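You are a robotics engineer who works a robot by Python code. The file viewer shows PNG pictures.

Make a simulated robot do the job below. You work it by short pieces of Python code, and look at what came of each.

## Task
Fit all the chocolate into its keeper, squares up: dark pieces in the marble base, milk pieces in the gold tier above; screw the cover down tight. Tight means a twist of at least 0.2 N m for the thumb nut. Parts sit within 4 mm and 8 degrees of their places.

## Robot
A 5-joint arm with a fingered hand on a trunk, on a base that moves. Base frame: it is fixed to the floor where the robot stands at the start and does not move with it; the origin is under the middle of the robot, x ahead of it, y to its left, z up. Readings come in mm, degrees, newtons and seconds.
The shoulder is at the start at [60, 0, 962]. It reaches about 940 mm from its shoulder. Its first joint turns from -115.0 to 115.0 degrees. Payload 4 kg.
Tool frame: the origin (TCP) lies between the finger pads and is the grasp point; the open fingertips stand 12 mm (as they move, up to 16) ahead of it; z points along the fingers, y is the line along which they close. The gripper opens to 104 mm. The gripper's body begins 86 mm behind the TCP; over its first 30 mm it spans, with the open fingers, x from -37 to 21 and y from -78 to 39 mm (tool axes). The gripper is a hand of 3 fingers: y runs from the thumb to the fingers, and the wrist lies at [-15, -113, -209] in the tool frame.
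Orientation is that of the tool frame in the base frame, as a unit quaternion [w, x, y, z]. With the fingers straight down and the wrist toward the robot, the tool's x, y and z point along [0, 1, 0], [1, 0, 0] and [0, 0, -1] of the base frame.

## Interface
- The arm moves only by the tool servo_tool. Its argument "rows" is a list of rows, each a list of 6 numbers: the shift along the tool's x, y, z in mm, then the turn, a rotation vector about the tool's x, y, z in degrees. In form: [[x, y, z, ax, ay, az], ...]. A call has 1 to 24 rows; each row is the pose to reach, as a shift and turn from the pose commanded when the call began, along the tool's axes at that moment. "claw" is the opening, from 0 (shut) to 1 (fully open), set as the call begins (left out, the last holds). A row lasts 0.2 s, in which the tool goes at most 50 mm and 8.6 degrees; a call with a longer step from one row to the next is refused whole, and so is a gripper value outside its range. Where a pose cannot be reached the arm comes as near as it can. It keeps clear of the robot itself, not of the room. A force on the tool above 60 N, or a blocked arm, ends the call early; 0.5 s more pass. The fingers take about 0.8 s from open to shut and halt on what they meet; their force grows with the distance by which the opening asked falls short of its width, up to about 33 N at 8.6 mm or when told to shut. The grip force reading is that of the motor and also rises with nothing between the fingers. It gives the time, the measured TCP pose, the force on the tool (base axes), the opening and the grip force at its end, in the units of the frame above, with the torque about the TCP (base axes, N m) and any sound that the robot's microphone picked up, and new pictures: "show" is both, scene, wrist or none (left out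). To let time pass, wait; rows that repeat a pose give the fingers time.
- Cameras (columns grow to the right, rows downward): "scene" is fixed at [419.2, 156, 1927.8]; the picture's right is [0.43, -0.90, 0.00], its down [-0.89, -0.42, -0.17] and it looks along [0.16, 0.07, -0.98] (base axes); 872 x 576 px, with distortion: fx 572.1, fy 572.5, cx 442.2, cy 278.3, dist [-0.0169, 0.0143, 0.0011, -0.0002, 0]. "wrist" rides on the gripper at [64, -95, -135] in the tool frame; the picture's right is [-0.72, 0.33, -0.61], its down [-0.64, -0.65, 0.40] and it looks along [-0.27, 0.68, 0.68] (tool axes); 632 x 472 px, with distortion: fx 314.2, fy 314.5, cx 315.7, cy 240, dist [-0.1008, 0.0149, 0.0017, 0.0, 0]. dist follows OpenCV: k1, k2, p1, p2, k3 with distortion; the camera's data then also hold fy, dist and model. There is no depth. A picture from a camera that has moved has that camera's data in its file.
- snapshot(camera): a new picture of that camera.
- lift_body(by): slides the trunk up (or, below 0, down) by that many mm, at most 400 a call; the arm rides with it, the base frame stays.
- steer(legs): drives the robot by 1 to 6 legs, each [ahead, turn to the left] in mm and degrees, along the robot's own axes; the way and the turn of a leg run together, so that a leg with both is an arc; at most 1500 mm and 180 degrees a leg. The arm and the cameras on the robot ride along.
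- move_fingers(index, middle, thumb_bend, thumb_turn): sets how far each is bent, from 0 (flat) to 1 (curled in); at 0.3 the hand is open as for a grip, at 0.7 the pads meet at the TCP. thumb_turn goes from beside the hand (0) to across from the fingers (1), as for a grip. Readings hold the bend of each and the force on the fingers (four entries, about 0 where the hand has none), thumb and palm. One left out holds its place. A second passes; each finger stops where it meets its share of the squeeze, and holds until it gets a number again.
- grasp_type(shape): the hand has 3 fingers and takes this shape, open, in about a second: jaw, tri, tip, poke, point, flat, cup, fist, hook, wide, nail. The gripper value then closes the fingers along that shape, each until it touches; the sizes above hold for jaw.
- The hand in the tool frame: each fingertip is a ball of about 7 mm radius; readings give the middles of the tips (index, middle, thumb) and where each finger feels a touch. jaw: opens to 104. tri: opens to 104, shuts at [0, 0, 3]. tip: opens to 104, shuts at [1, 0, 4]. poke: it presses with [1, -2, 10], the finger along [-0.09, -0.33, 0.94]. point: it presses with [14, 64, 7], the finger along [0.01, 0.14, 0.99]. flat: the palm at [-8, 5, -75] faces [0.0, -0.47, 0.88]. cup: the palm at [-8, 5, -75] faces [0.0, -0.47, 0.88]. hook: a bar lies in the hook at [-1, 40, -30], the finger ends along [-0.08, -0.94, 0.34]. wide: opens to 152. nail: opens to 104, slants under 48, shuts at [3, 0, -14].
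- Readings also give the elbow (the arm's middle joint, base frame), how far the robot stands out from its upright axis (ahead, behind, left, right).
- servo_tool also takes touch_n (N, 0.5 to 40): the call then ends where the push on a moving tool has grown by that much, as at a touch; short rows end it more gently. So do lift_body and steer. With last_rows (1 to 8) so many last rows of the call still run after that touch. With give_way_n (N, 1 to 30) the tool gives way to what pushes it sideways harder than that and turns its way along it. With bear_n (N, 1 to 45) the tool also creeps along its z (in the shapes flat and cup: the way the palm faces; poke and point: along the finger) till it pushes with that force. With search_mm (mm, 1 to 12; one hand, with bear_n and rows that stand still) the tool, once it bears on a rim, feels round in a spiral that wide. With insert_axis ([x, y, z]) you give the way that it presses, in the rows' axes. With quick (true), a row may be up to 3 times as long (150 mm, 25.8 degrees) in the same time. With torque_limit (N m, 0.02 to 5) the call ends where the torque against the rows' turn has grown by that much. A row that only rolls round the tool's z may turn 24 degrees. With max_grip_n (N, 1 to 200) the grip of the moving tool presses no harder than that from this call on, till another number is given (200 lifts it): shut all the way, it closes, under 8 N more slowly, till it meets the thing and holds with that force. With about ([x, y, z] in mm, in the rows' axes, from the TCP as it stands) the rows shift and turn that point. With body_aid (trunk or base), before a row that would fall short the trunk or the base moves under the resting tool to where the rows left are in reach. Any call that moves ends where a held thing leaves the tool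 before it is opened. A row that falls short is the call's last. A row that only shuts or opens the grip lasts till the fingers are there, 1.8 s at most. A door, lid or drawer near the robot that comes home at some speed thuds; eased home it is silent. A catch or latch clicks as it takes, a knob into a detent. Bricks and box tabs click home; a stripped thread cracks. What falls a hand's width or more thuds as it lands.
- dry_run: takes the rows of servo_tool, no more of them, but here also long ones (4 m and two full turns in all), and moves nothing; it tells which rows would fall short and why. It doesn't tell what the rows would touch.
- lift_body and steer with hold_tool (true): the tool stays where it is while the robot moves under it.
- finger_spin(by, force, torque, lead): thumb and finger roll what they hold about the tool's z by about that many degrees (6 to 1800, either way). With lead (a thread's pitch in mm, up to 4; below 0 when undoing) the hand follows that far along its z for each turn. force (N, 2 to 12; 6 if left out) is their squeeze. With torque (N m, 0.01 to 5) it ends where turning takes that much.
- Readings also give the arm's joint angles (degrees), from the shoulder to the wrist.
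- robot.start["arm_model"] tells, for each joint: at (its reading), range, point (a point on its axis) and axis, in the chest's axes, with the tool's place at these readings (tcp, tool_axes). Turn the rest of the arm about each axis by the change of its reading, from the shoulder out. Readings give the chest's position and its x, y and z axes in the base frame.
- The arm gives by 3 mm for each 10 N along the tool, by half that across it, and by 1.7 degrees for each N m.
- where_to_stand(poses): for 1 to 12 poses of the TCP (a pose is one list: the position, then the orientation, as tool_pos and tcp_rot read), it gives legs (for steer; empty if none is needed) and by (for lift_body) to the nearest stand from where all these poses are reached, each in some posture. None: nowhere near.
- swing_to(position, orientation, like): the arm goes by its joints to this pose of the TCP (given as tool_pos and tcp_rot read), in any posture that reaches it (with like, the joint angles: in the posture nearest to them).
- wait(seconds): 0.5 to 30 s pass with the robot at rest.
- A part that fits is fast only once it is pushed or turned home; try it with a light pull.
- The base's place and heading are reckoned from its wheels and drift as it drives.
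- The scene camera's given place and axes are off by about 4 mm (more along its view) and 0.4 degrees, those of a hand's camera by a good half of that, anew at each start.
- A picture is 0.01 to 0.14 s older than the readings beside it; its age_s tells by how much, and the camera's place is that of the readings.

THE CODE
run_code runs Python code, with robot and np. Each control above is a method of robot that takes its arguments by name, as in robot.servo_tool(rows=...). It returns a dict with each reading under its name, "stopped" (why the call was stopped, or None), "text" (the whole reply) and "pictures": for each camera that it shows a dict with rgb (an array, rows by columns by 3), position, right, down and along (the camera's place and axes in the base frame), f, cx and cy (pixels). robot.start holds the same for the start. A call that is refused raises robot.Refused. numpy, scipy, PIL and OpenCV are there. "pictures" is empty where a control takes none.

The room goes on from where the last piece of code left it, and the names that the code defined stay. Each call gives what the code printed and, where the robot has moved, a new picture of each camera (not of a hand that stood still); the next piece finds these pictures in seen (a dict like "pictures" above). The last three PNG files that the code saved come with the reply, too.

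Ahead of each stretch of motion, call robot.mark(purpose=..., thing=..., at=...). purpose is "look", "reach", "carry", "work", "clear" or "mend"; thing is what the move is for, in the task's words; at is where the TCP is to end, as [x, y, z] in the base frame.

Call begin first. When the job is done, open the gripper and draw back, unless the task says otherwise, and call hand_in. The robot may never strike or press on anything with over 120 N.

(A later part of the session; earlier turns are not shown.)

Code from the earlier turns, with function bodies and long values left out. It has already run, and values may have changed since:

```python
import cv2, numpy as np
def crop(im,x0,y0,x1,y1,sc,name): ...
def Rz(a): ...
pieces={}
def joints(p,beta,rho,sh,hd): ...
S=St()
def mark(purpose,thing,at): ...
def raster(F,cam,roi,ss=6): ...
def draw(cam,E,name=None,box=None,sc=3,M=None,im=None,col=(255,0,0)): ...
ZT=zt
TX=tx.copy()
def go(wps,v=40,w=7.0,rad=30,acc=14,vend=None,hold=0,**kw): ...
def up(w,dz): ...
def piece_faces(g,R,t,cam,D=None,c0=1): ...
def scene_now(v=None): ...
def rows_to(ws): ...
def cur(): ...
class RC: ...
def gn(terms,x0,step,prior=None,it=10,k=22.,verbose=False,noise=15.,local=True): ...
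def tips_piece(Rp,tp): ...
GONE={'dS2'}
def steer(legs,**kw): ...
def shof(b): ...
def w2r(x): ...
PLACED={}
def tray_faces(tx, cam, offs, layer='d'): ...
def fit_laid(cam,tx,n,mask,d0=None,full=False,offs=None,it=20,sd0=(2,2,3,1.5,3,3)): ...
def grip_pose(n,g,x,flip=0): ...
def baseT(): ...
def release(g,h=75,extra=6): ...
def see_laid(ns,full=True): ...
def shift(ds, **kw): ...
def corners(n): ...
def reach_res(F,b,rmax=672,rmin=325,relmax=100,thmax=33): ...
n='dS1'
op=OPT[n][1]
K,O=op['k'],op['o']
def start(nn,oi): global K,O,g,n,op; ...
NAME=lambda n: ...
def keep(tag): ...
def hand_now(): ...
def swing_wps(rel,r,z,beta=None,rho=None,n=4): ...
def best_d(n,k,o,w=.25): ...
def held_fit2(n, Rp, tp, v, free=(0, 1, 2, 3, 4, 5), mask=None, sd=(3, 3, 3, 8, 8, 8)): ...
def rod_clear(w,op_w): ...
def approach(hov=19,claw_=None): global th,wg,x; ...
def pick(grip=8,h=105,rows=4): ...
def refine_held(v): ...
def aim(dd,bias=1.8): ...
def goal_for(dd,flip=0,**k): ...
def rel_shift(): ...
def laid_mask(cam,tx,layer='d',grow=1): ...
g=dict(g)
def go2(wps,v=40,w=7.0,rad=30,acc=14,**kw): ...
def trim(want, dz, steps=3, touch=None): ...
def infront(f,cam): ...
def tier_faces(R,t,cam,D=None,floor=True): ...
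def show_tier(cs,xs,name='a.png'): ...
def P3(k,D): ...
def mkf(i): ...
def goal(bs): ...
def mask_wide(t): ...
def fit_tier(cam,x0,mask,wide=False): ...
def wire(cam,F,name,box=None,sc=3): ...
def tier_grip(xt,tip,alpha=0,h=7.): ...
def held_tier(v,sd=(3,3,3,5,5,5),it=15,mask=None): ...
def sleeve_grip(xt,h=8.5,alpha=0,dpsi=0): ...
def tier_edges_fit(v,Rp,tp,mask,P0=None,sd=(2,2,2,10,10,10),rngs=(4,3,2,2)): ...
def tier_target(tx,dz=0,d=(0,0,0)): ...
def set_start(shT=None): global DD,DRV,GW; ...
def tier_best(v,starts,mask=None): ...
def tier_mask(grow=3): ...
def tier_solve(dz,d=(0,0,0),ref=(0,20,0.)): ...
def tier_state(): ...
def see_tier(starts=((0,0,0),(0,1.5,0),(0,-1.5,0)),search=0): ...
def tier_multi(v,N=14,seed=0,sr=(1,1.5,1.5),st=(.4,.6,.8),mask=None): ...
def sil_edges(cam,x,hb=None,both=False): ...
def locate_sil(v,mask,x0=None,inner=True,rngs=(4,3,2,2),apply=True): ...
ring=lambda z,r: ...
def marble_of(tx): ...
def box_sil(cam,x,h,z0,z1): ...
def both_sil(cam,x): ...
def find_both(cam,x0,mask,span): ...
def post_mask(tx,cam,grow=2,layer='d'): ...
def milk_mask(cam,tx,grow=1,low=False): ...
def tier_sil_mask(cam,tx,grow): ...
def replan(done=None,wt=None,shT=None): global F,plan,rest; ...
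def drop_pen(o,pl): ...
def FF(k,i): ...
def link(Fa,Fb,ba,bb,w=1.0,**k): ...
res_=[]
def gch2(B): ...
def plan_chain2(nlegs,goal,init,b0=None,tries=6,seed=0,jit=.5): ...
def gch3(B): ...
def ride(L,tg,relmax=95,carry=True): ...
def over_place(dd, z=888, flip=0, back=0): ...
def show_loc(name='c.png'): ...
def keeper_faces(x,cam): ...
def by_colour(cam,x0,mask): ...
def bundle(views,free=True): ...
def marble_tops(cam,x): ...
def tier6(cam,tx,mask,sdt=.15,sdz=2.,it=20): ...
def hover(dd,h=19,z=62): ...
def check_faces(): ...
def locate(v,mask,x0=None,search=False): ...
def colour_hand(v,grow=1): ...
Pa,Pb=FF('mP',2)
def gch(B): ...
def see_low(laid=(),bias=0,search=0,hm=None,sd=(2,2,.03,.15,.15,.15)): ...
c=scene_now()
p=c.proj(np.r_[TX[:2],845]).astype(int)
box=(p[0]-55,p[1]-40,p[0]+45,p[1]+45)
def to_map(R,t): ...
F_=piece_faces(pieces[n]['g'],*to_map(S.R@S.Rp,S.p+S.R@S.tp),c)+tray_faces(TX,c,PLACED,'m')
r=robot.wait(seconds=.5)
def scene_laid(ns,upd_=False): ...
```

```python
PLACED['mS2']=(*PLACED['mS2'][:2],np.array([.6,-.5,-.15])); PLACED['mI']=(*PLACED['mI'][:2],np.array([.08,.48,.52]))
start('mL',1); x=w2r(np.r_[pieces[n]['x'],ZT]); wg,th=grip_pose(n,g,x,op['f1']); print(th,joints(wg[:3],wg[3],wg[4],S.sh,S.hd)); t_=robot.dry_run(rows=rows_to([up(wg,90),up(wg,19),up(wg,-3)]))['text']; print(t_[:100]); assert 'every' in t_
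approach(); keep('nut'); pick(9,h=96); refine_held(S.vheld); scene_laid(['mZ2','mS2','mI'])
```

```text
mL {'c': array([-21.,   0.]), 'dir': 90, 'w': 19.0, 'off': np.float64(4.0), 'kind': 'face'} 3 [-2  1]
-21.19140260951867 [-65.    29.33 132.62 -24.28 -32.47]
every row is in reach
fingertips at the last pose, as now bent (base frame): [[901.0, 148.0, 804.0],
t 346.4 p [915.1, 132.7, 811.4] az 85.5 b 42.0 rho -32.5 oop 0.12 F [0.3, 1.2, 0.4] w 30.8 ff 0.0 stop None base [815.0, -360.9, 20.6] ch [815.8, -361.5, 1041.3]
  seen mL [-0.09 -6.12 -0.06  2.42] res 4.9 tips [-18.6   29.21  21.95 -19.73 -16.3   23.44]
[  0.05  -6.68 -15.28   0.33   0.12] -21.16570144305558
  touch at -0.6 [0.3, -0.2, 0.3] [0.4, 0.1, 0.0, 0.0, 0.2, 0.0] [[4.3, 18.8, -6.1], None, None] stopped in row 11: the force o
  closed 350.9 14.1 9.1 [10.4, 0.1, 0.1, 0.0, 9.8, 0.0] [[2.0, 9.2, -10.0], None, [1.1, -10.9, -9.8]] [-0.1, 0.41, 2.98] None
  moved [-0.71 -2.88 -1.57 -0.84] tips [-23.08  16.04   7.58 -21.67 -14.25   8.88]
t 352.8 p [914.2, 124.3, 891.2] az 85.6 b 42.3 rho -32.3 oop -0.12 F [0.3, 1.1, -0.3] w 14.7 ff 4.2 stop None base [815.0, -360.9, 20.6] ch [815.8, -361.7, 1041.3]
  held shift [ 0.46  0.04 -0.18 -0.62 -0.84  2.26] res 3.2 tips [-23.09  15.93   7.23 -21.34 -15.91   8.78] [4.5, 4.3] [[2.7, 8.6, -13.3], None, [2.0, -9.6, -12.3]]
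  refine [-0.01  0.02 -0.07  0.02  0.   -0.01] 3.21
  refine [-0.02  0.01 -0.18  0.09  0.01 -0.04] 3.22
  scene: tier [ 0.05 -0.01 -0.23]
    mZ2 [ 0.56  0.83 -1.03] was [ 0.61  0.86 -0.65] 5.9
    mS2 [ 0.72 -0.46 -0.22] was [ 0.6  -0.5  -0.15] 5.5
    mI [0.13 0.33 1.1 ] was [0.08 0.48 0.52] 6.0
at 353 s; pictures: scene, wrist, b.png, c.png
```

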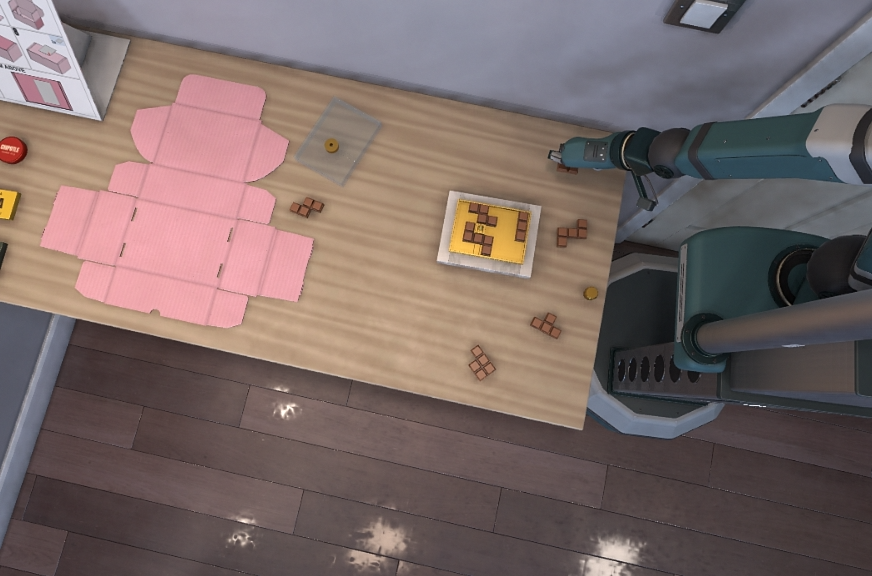

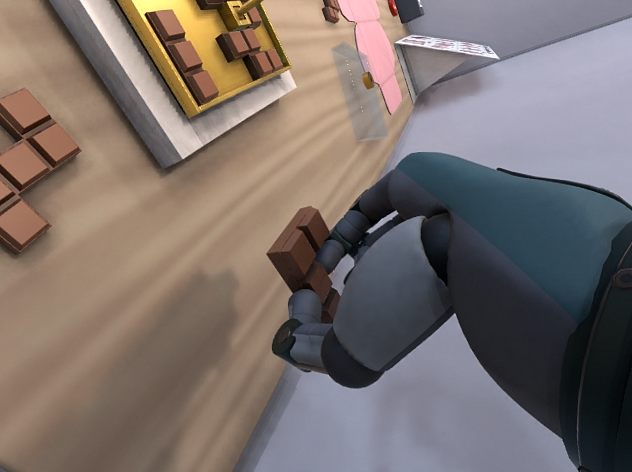

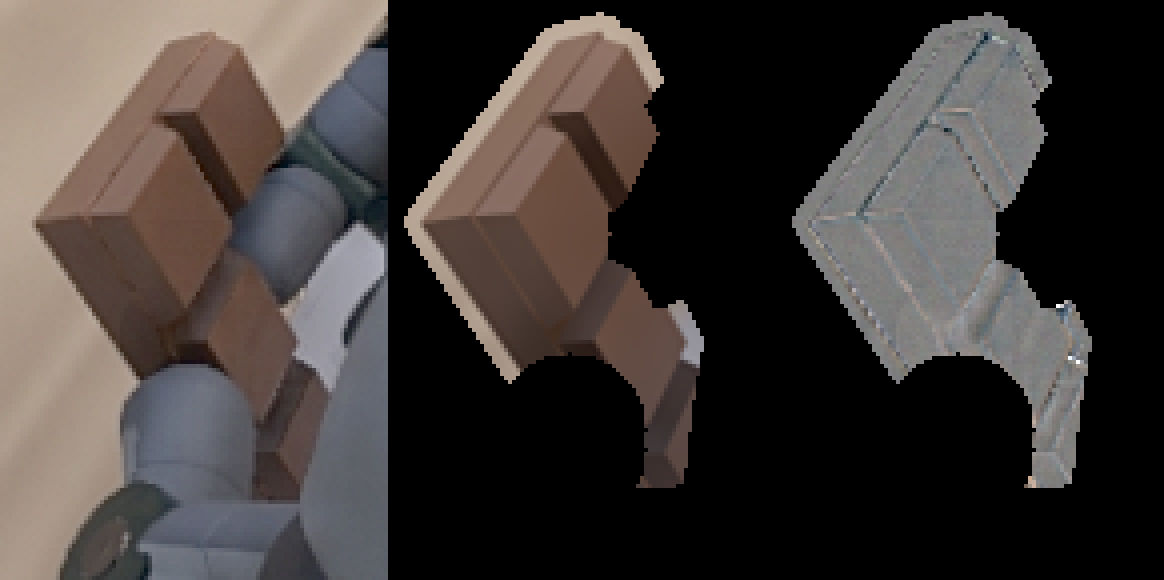

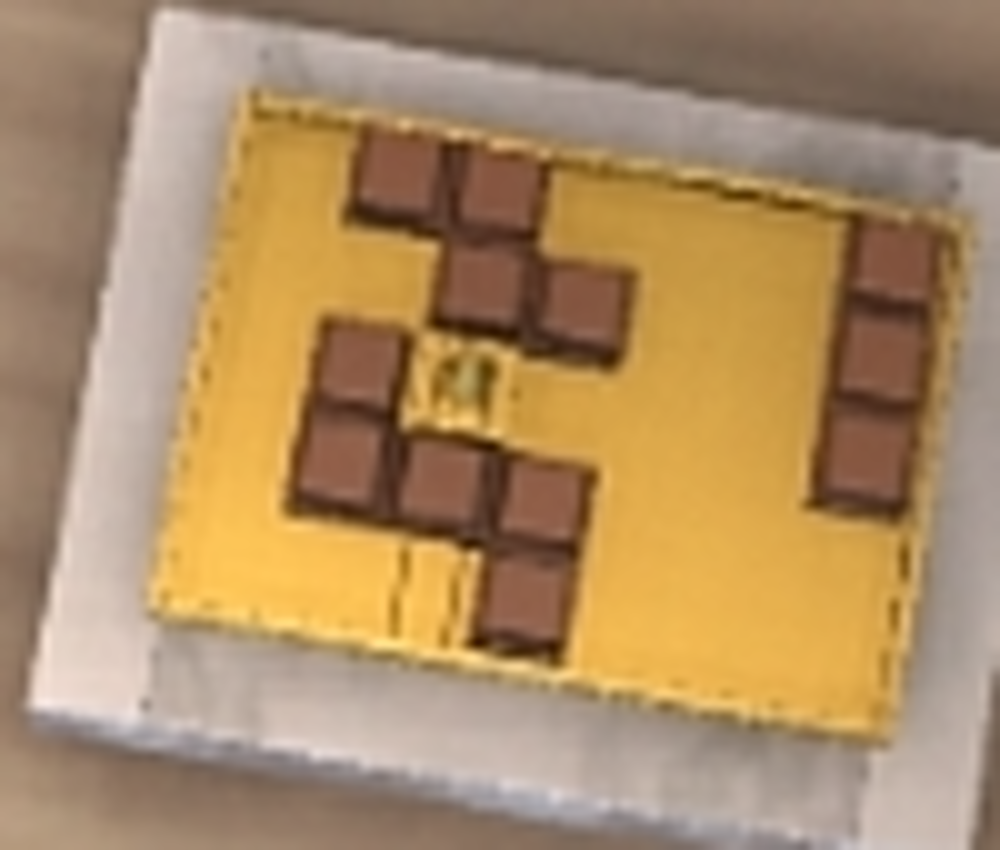

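```python
PLACED['mZ2']=(*PLACED['mZ2'][:2],np.array([.6,.85,-.85])); PLACED['mI']=(*PLACED['mI'][:2],np.array([.1,.42,.7]))
dd=best_d(n,K,O); gl,tg=goal_for(dd,relmax=95); Z1a,Z1b=FF('mZ1',0)
def gch(B): return np.r_[gl(B[0]),link(Pa,Pb,B[0],B[1]),reach_res(Z1a,B[1],relmax=95,thmax=24)]
for nl,init in (([3,1],[[-306,-13],[-438,-75],[-628,-2],[330,0]]),([2,1],[[-800,-100],[-600,10],[330,0]])):
    A=plan_chain2(nl,gch,init,mg=0); print([np.round(F_(shof(b)),0) for F_,b in ((Pa,A[1][0]),(Pb,A[1][1]),(Z1a,A[1][1]))]); res_.append(A)
```

```text
best [ 0.02  0.73 -0.32] {'y+': 0.56, 'x-': 1.2, 'mZ2': 0.46}
  cost 5.6 [[-315.0, -17.0], [-488.0, -83.0], [-493.0, -1.0], [319.0, 4.0]] ends [[150.0, 323.0, -96.0], [130.0, 4.0, -92.0]] sh [[144.0, 263.0], [128.0, -56.0]] goal {} clear -0
[array([  1., 325., -41.]), array([  1., 534.,   3.]), array([-13., 544.,  -8.])]
  cost 8.6 [[-24.0, 4.0], [-1418.0, -126.0], [498.0, 52.0]] ends [[-16.0, 383.0, -117.0], [-25.0, -98.0, -65.0]] sh [[-43.0, 330.0], [-0.0, -153.0]] goal {0: 0.2, 1: 0.3, 3: 1.4} clear -1
[array([  6., 513., -35.]), array([  6., 672.,  10.]), array([ -6., 671.,  -0.])]
at 353 s; pictures: none, as the robot has not moved
```

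```python
def gch(B): return np.r_[gl(B[0]),link(Pa,Pb,B[0],B[1],rmin=350),reach_res(Z1a,B[1],relmax=95,thmax=24)]
A=plan_chain2([3,1],gch,[[-315,-17],[-488,-83],[-493,-1],[319,4]],mg=3); L=A[0][:3]; rel,r_=ride(L,tg); print(hand_now())
```

```text
cost 5.7 [[-310.0, -16.0], [-471.0, -81.0], [-526.0, -1.0], [343.0, 2.0]] ends [[122.0, 332.0, -93.0], [112.0, -10.0, -91.0]] sh [[119.0, 272.0], [111.0, -70.0]] goal {} clear 3
  ride (np.float64(0.7792329971409235), np.float64(90.0), np.int64(520))
  hand way [[696.0, -22.0], [602.0, -33.0], [564.0, -53.0], [632.0, -189.0], [625.0, -119.0], [635.0, 174.0]] max x 696 base clear 3
[262.36 420.77]
at 353 s; pictures: none, as the robot has not moved
```

```python
go(swing_wps(rel,r_,893,n=3),v=45,acc=12); steer(L); over_place(dd,z=888); see_low(search=36); show_loc(); print(baseT())
```

```text
t 355.1 p [690.8, 147.7, 893.4] az 111.0 b 42.3 rho -32.6 oop 0.03 F [-0.4, 0.5, -0.1] w 14.3 ff 4.3 stop None base [815.0, -360.9, 20.6] ch [815.8, -361.5, 1041.3]
t 363.7 p [540.8, 412.5, 892.2] az 14.4 b 42.2 rho -32.5 oop 0.12 F [1.0, 0.4, -0.5] w 14.6 ff 4.0 stop None base [18.9, 347.6, -76.0] ch [22.0, 347.0, 1042.3]
  tilt -0.6 [678.62 224.09 888.    40.85 -32.83]
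t 365.9 p [678.1, 224.9, 890.7] az -5.1 b 40.8 rho -32.7 oop -0.00 F [1.0, -0.2, -0.7] w 14.5 ff 3.9 stop None base [18.9, 347.6, -75.9] ch [22.1, 347.0, 1042.3]
  held [-0.15 -0.11  0.02 -0.98 -0.82 -1.64] 3.90 [4.2, 4.3]
  tier moved [-20.88  19.17   1.46   0.79] from colour [ 0.19  0.69 -0.09 -0.24] res 5.33
  est [ 14.33 -22.44  60.71] turn [-1.24 -0.15  0.08] z 60.1..61.5
  tips [ -9.4   20.36  67.86 -40.42  18.06  69.75]
[126.83 338.81 -92.8 ]
at 366 s; pictures: scene, wrist, b.png, a.png, c.png
```

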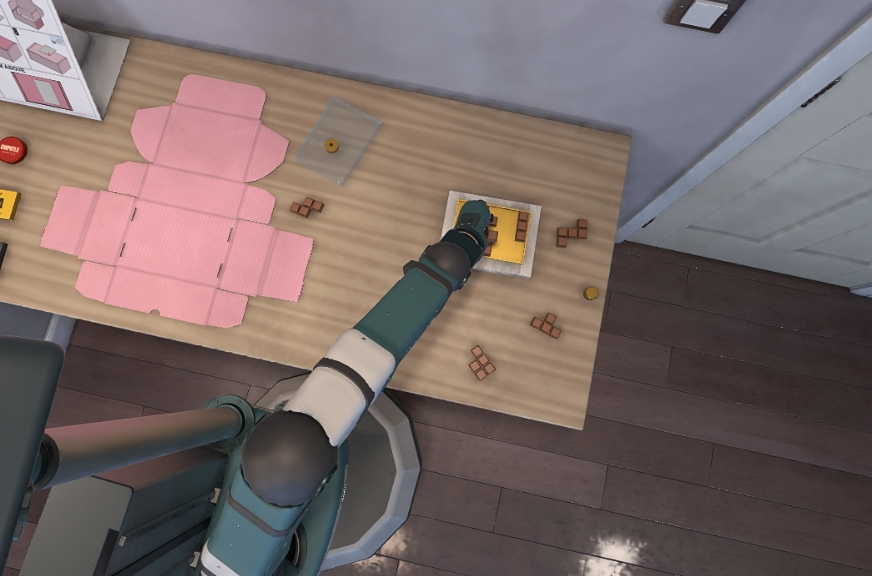

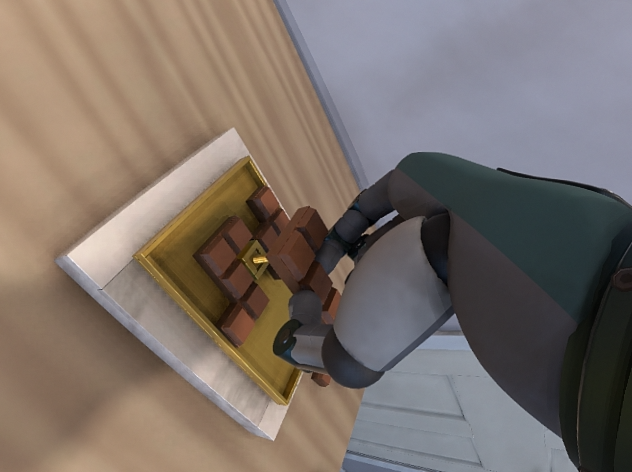

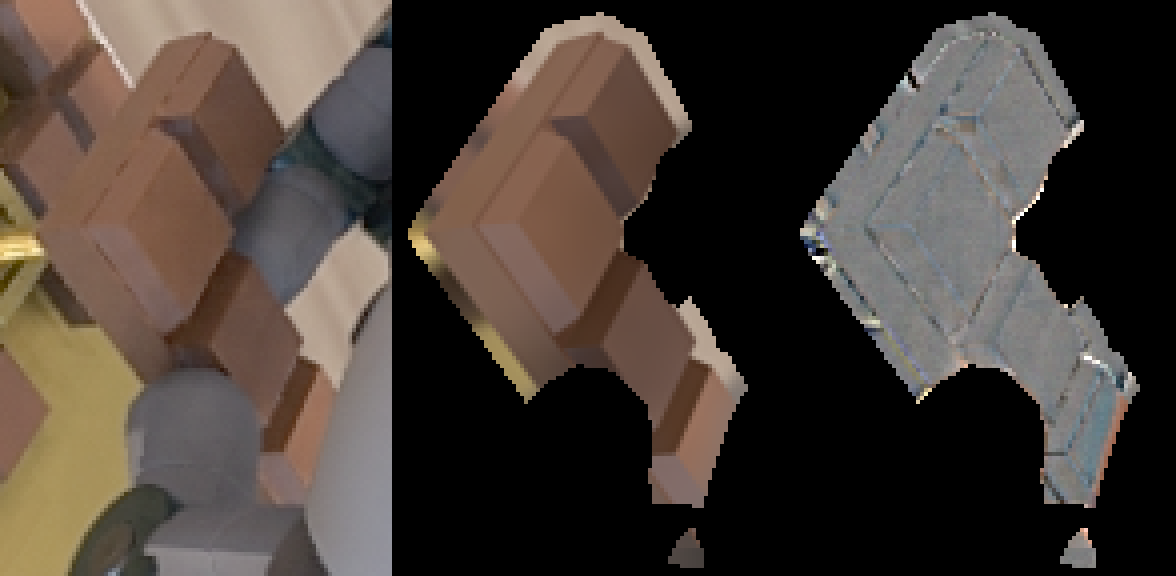

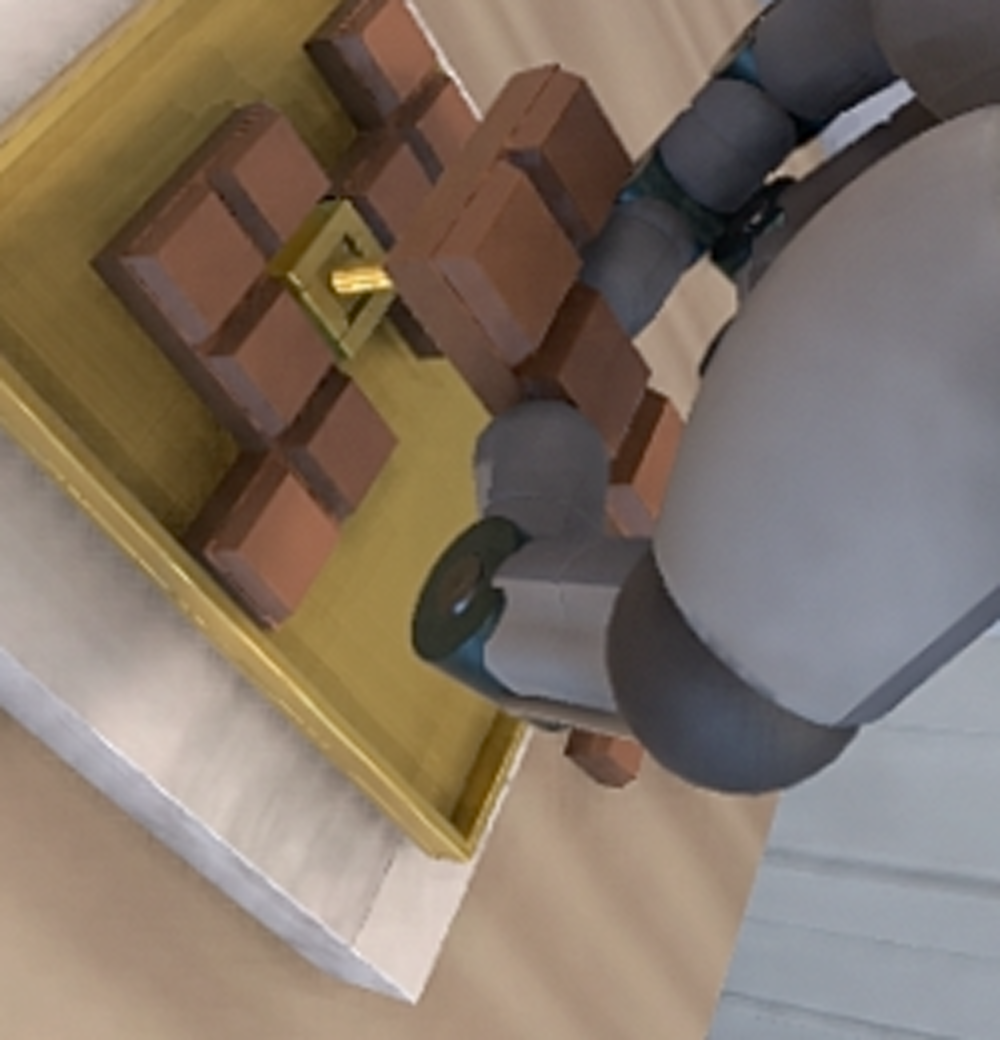

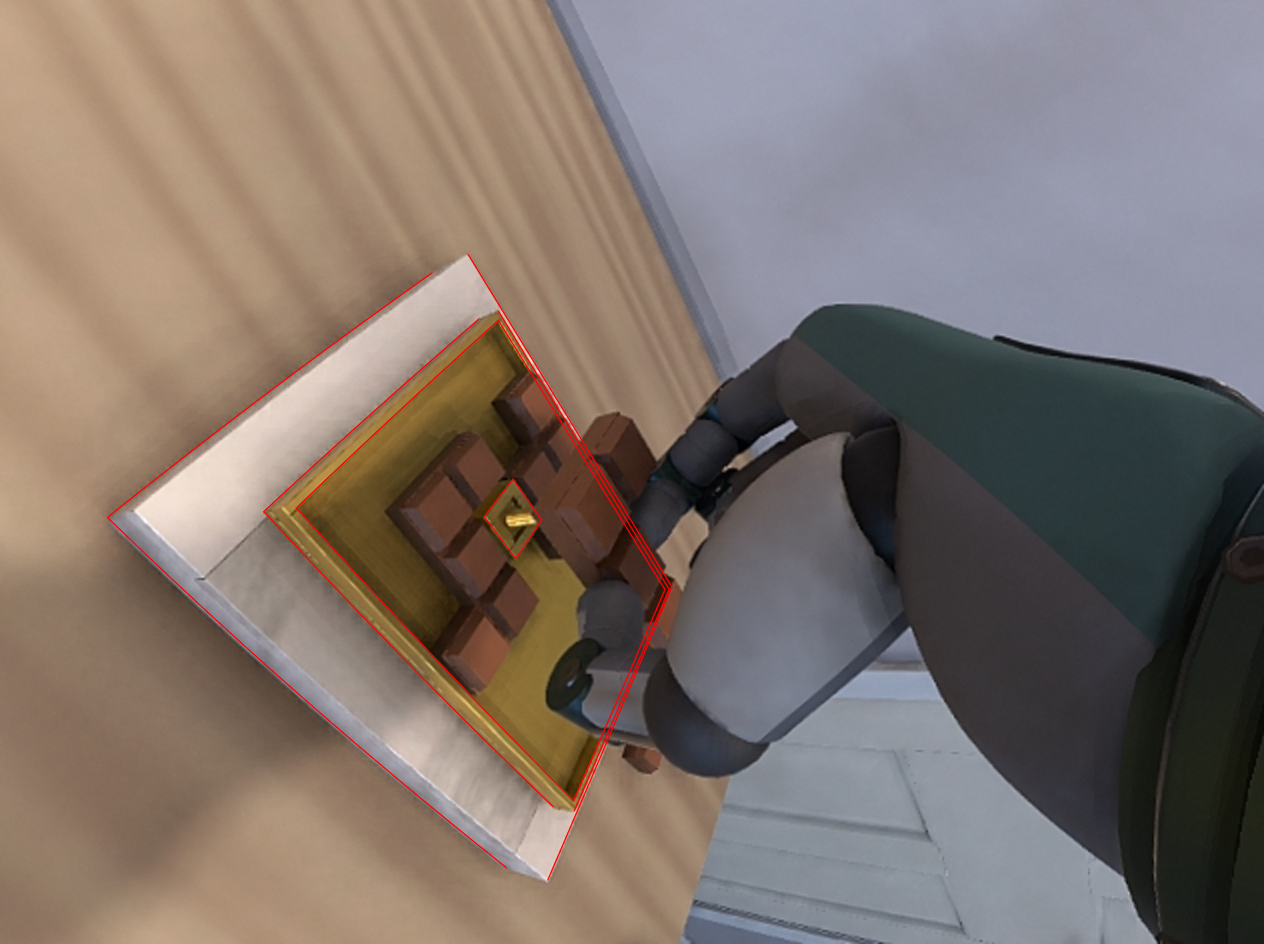

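```python
def refine_held(v):
    for i in range(2): a=held_fit2(n,S.Rp,S.tp,v,mask=colour_hand(v)); S.Rp,S.tp=a[:2]; print('  refine',a[2],'%.2f'%a[4])
    print('  tips',tips_piece(S.Rp,S.tp)[[0,2]].ravel())
refine_held(S.v); want=dd-np.r_[rel_shift(),0]; print(want,rel_shift()); wp,tilt=aim(want,0); print(tilt,[np.round(rod_clear(up(wp,z),21),1) for z in (12,20,30,40)])
go([up(wp,52),up(wp,19)],v=25,acc=8,rad=12); see_low(['mZ2'],search=3); show_loc()
```

```text
refine [ 0.    0.03  0.22 -0.24  0.03 -0.27] 3.89
  refine [ 0.01  0.    0.08  0.03  0.06 -0.08] 3.87
  tips [-22.68  16.1    7.2  -20.6  -14.93   9.16]
[-1.36  1.38 -0.32] [ 1.38 -0.64]
0.8041809217440893 [array([12.6, 15.8]), array([12.6, 21.4]), array([13.1, 29.3]), array([17.2, 38. ])]
t 367.6 p [656.7, 242.6, 847.8] az -3.8 b 40.4 rho -30.1 oop -0.05 F [0.2, -0.5, -0.8] w 14.6 ff 3.5 stop None base [18.9, 347.6, -75.9] ch [21.9, 347.1, 1042.3]
  held [-0.21  0.08 -0.01  0.37 -0.35 -1.09] 3.78 [4.2, 4.2]
  tier moved [ 1.7  -0.47  0.05  0.79] from colour [ 0.73  0.44 -0.12  0.06] res 5.99
  est [-1.58  1.76 17.28] turn [0.22 0.17 0.59] z 17.1..17.4
<string>:15: RuntimeWarning: Mean of empty slice.
    mZ2 [0. 0. 0.] sd [2. 2.] 0.0; mean [0. 0.]
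  tips [-25.33  44.47  24.51 -56.39  42.55  26.17]
at 368 s; pictures: scene, wrist, b.png, a.png, c.png
```

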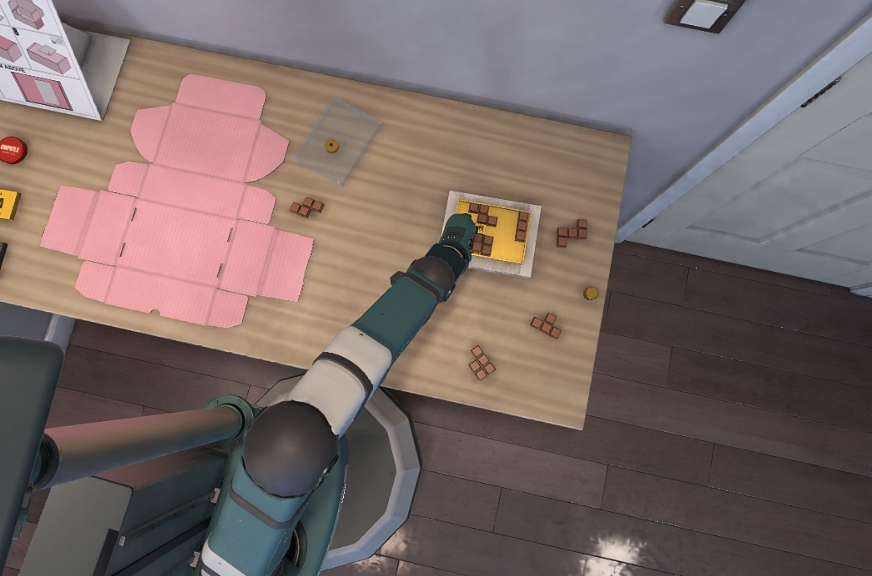

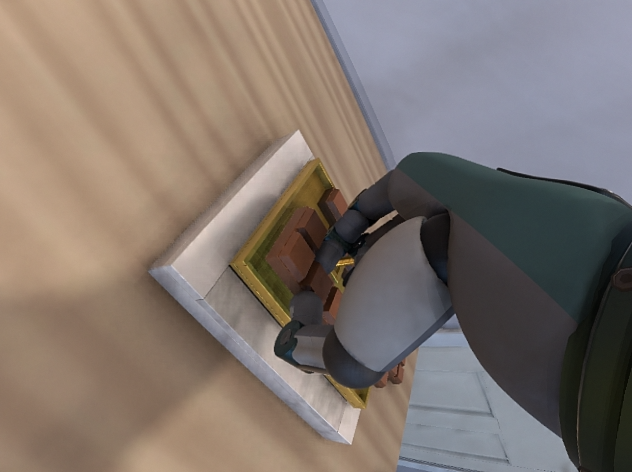

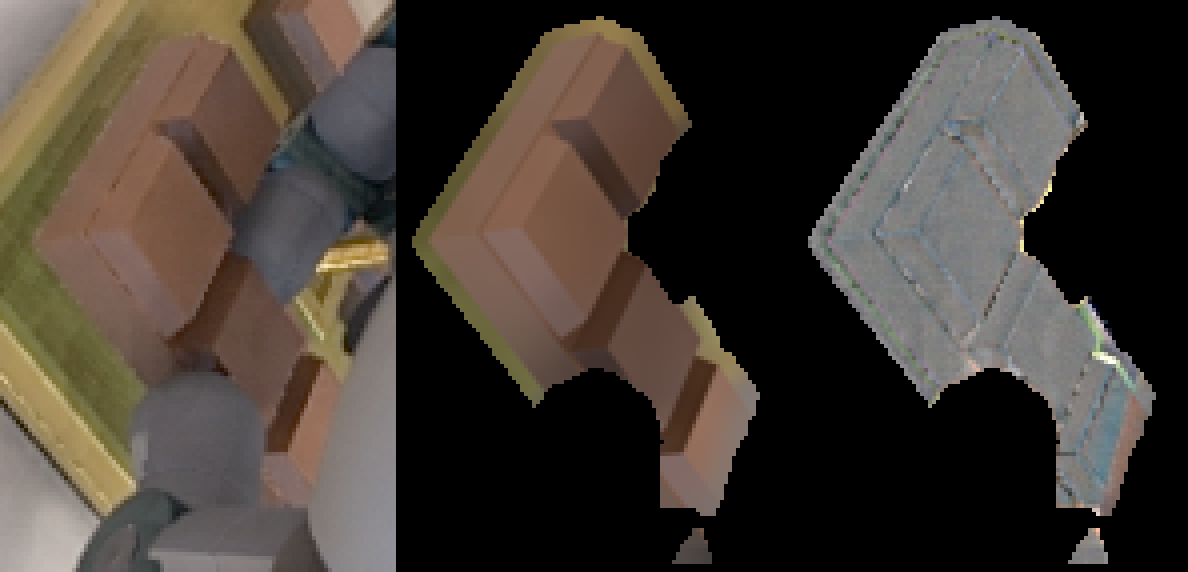

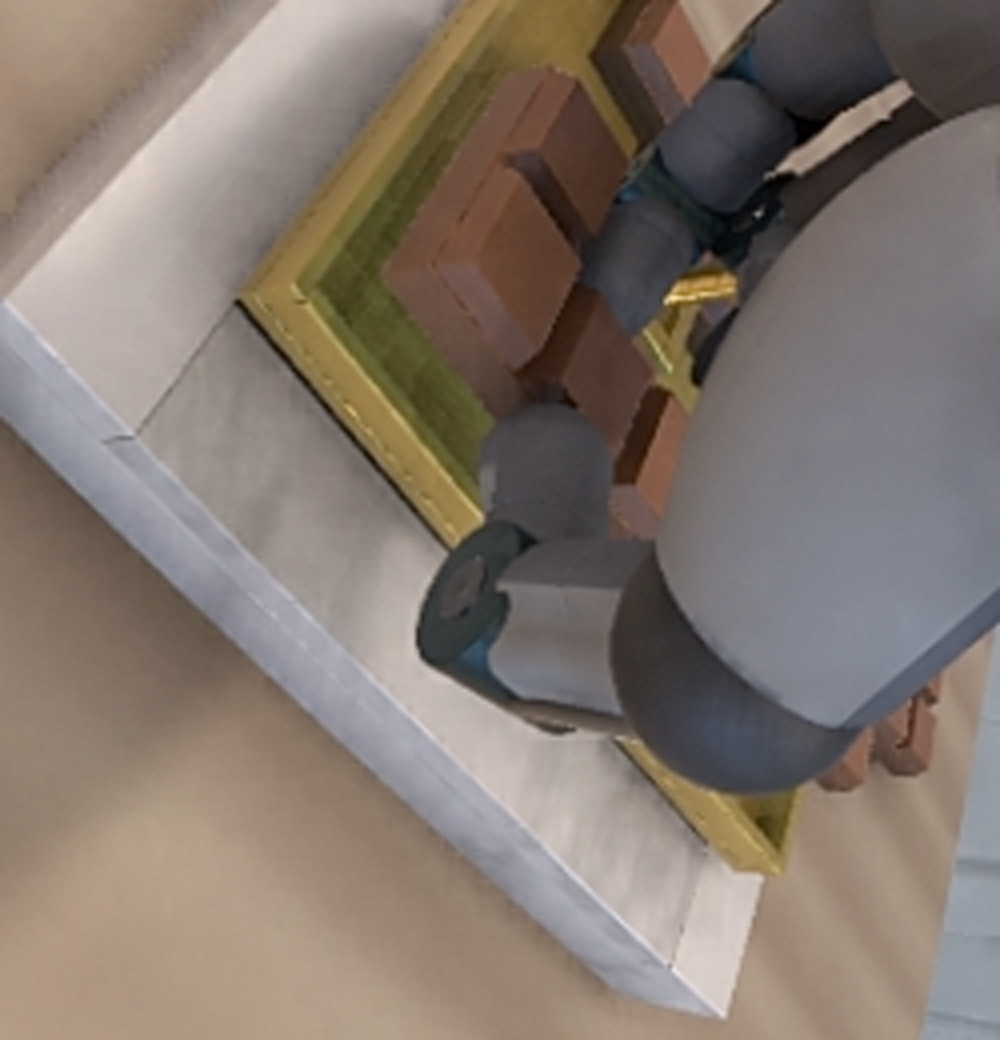

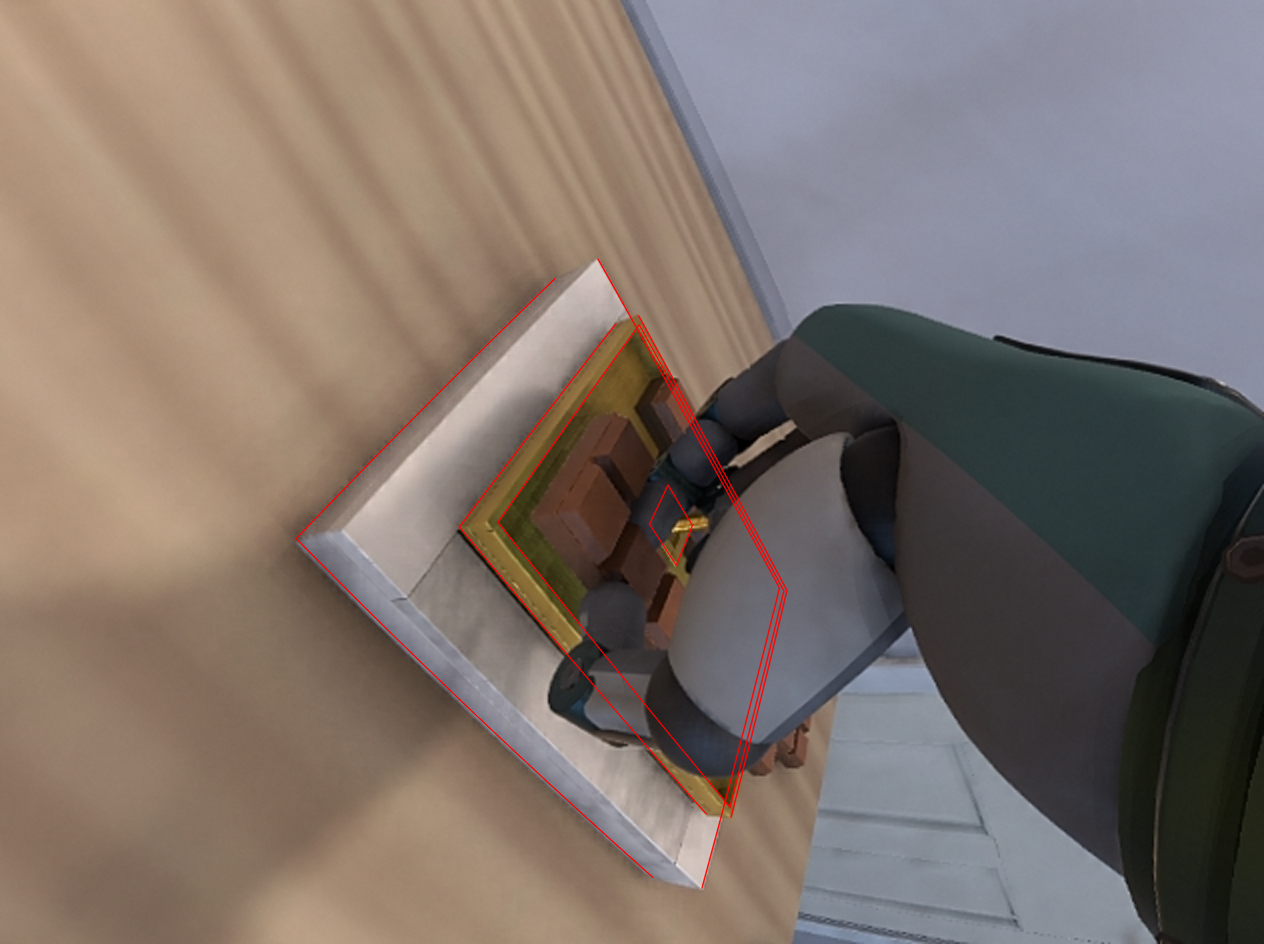

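```python
want=np.array([-.9,1.15,-.3]); trim(want,-4.3,steps=3,touch=1.5); see_low(['mS2']); print(corners(n).round(1))
```

```text
trimmed [ 0.69 -0.29 -4.44  0.23  1.07] tilt 0.9 [-0.2, 0.6, 0.8] [3.7, 3.5]  t 368.6
  held [ 0.25 -0.07  0.01 -0.28  0.34  1.68] 3.62 [3.7, 3.5]
  tier moved [-1.14 -0.23  0.02 -1.75] from colour [ 0.54  0.47 -0.14  0.23] res 5.95
  est [-0.61  0.83 12.61] turn [ 1.1  -0.91 -1.57] z 11.7..13.5
    mS2 [-0.63  0.91 -0.01] sd [0.06 0.03] 4.0; mean [-0.63  0.91]
  tips [-24.74  43.2   19.91 -55.84  42.28  20.23]
[[-49.5  70.7  12.9]
 [-51.1  11.7  11.7]
 [-32.   11.2  12. ]
 [-30.9  51.2  12.8]
 [-10.9  50.6  13.1]
 [-10.4  69.7  13.5]]
at 369 s; pictures: scene, wrist, b.png, a.png
```

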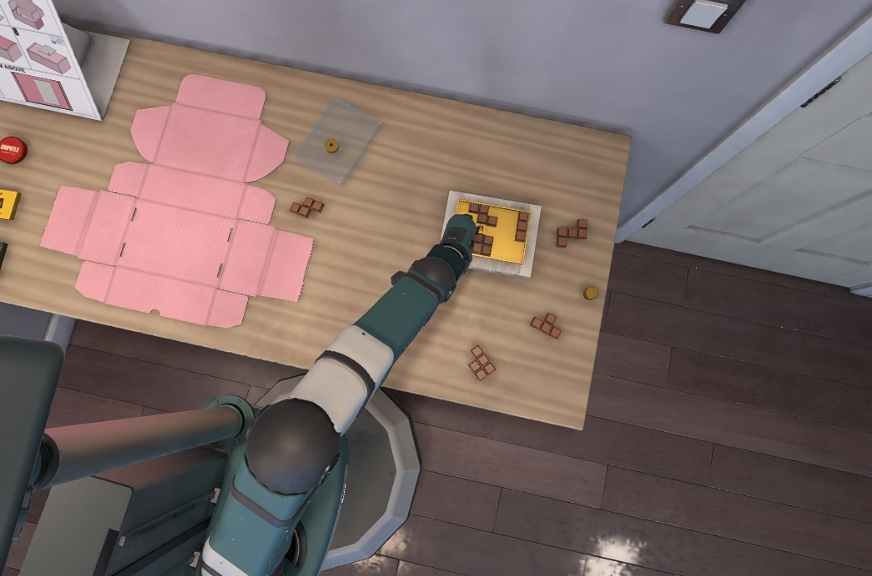

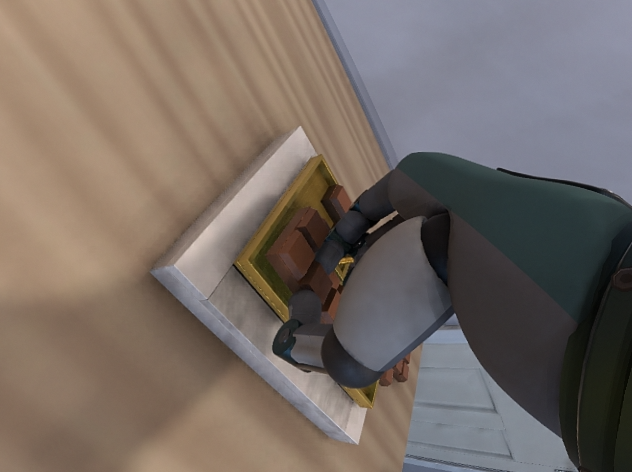

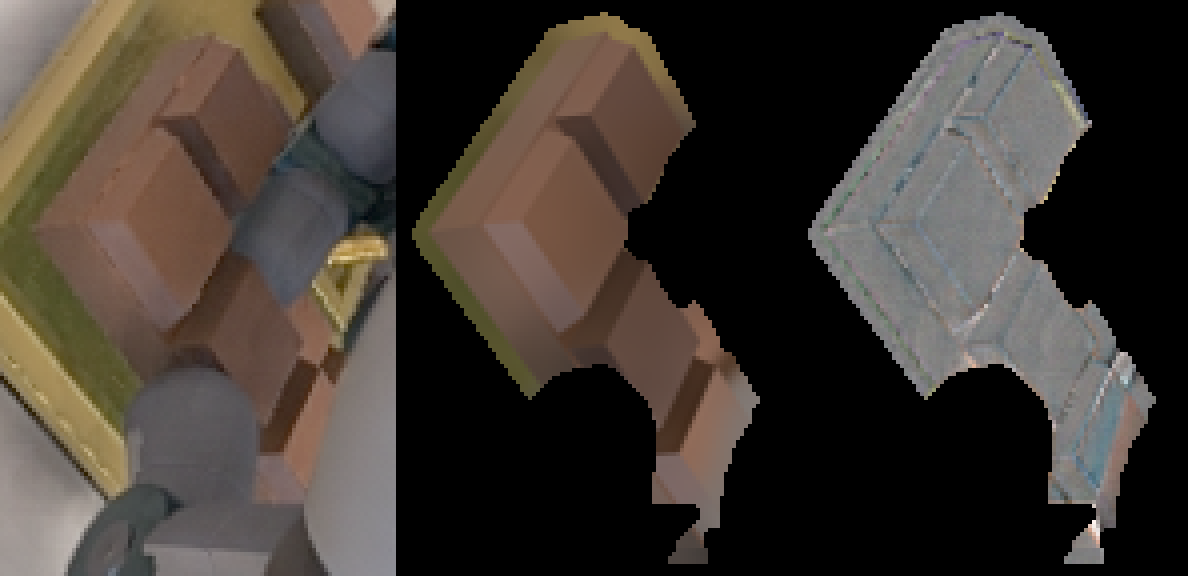

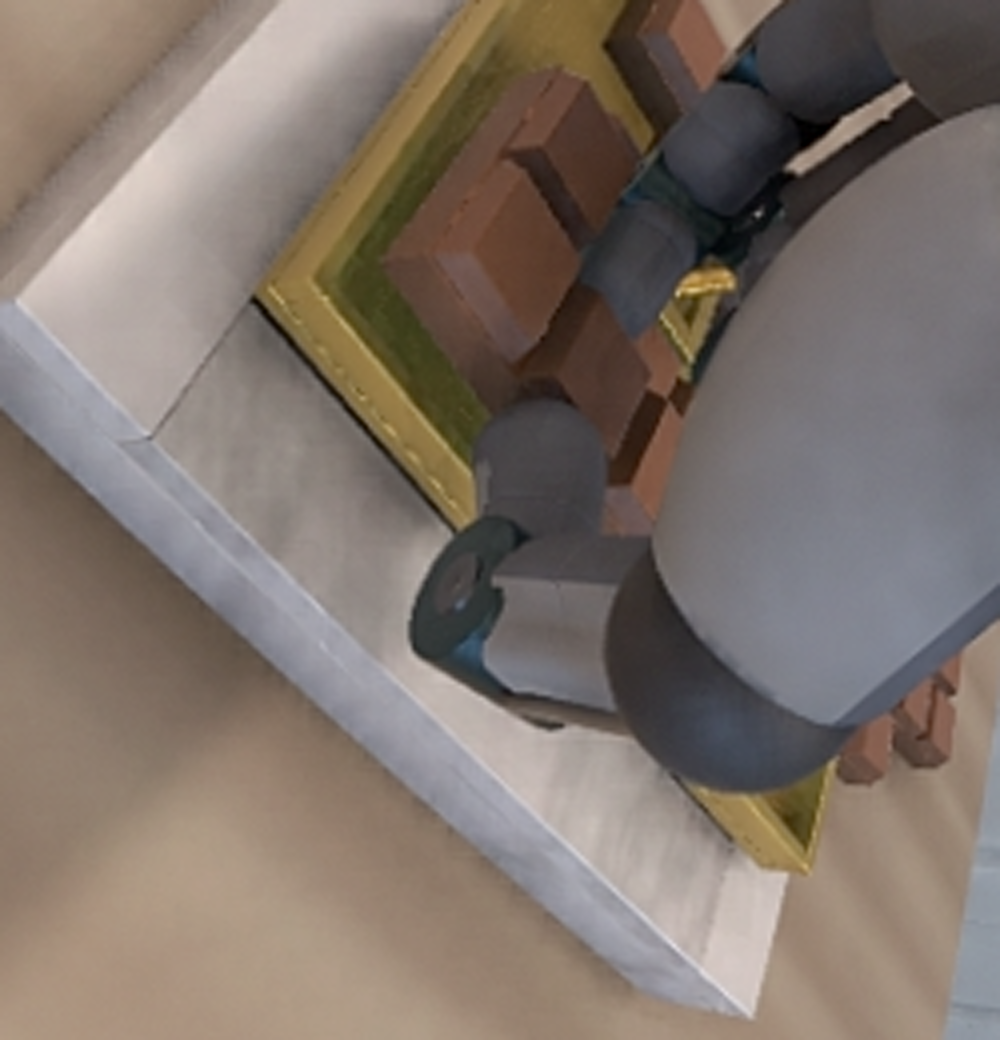

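```python
want=np.array([-.95,1.2,-.4]); trim(want,.15,steps=2,touch=1.5); see_low(['mS2']); print(corners(n).round(1))
```

```text
trimmed [-0.25  0.14  0.36 -0.42 -1.46] tilt 0.3 [0.6, -0.3, 0.1] [3.7, 3.7]  t 369.2
  held [ 0.   -0.03  0.01 -0.17 -0.27  0.5 ] 3.59 [3.7, 3.7]
  tier moved [-1.78 -0.48  0.43  1.41] from colour [-0.92  0.33  0.12  0.41] res 6.59
  est [ 1.41  0.42 13.11] turn [ 0.16 -0.74 -1.5 ] z 12.8..13.5
    mS2 [0.4  0.67 0.22] sd [0.07 0.03] 4.0; mean [0.4  0.67]
  tips [-22.7   43.03  20.37 -53.78  41.86  20.98]
[[-47.5  70.3  13. ]
 [-49.   11.3  12.8]
 [-30.   10.8  13.1]
 [-28.9  50.8  13.2]
 [ -8.9  50.2  13.4]
 [ -8.4  69.3  13.5]]
at 369 s; pictures: scene, wrist, b.png, a.png
```

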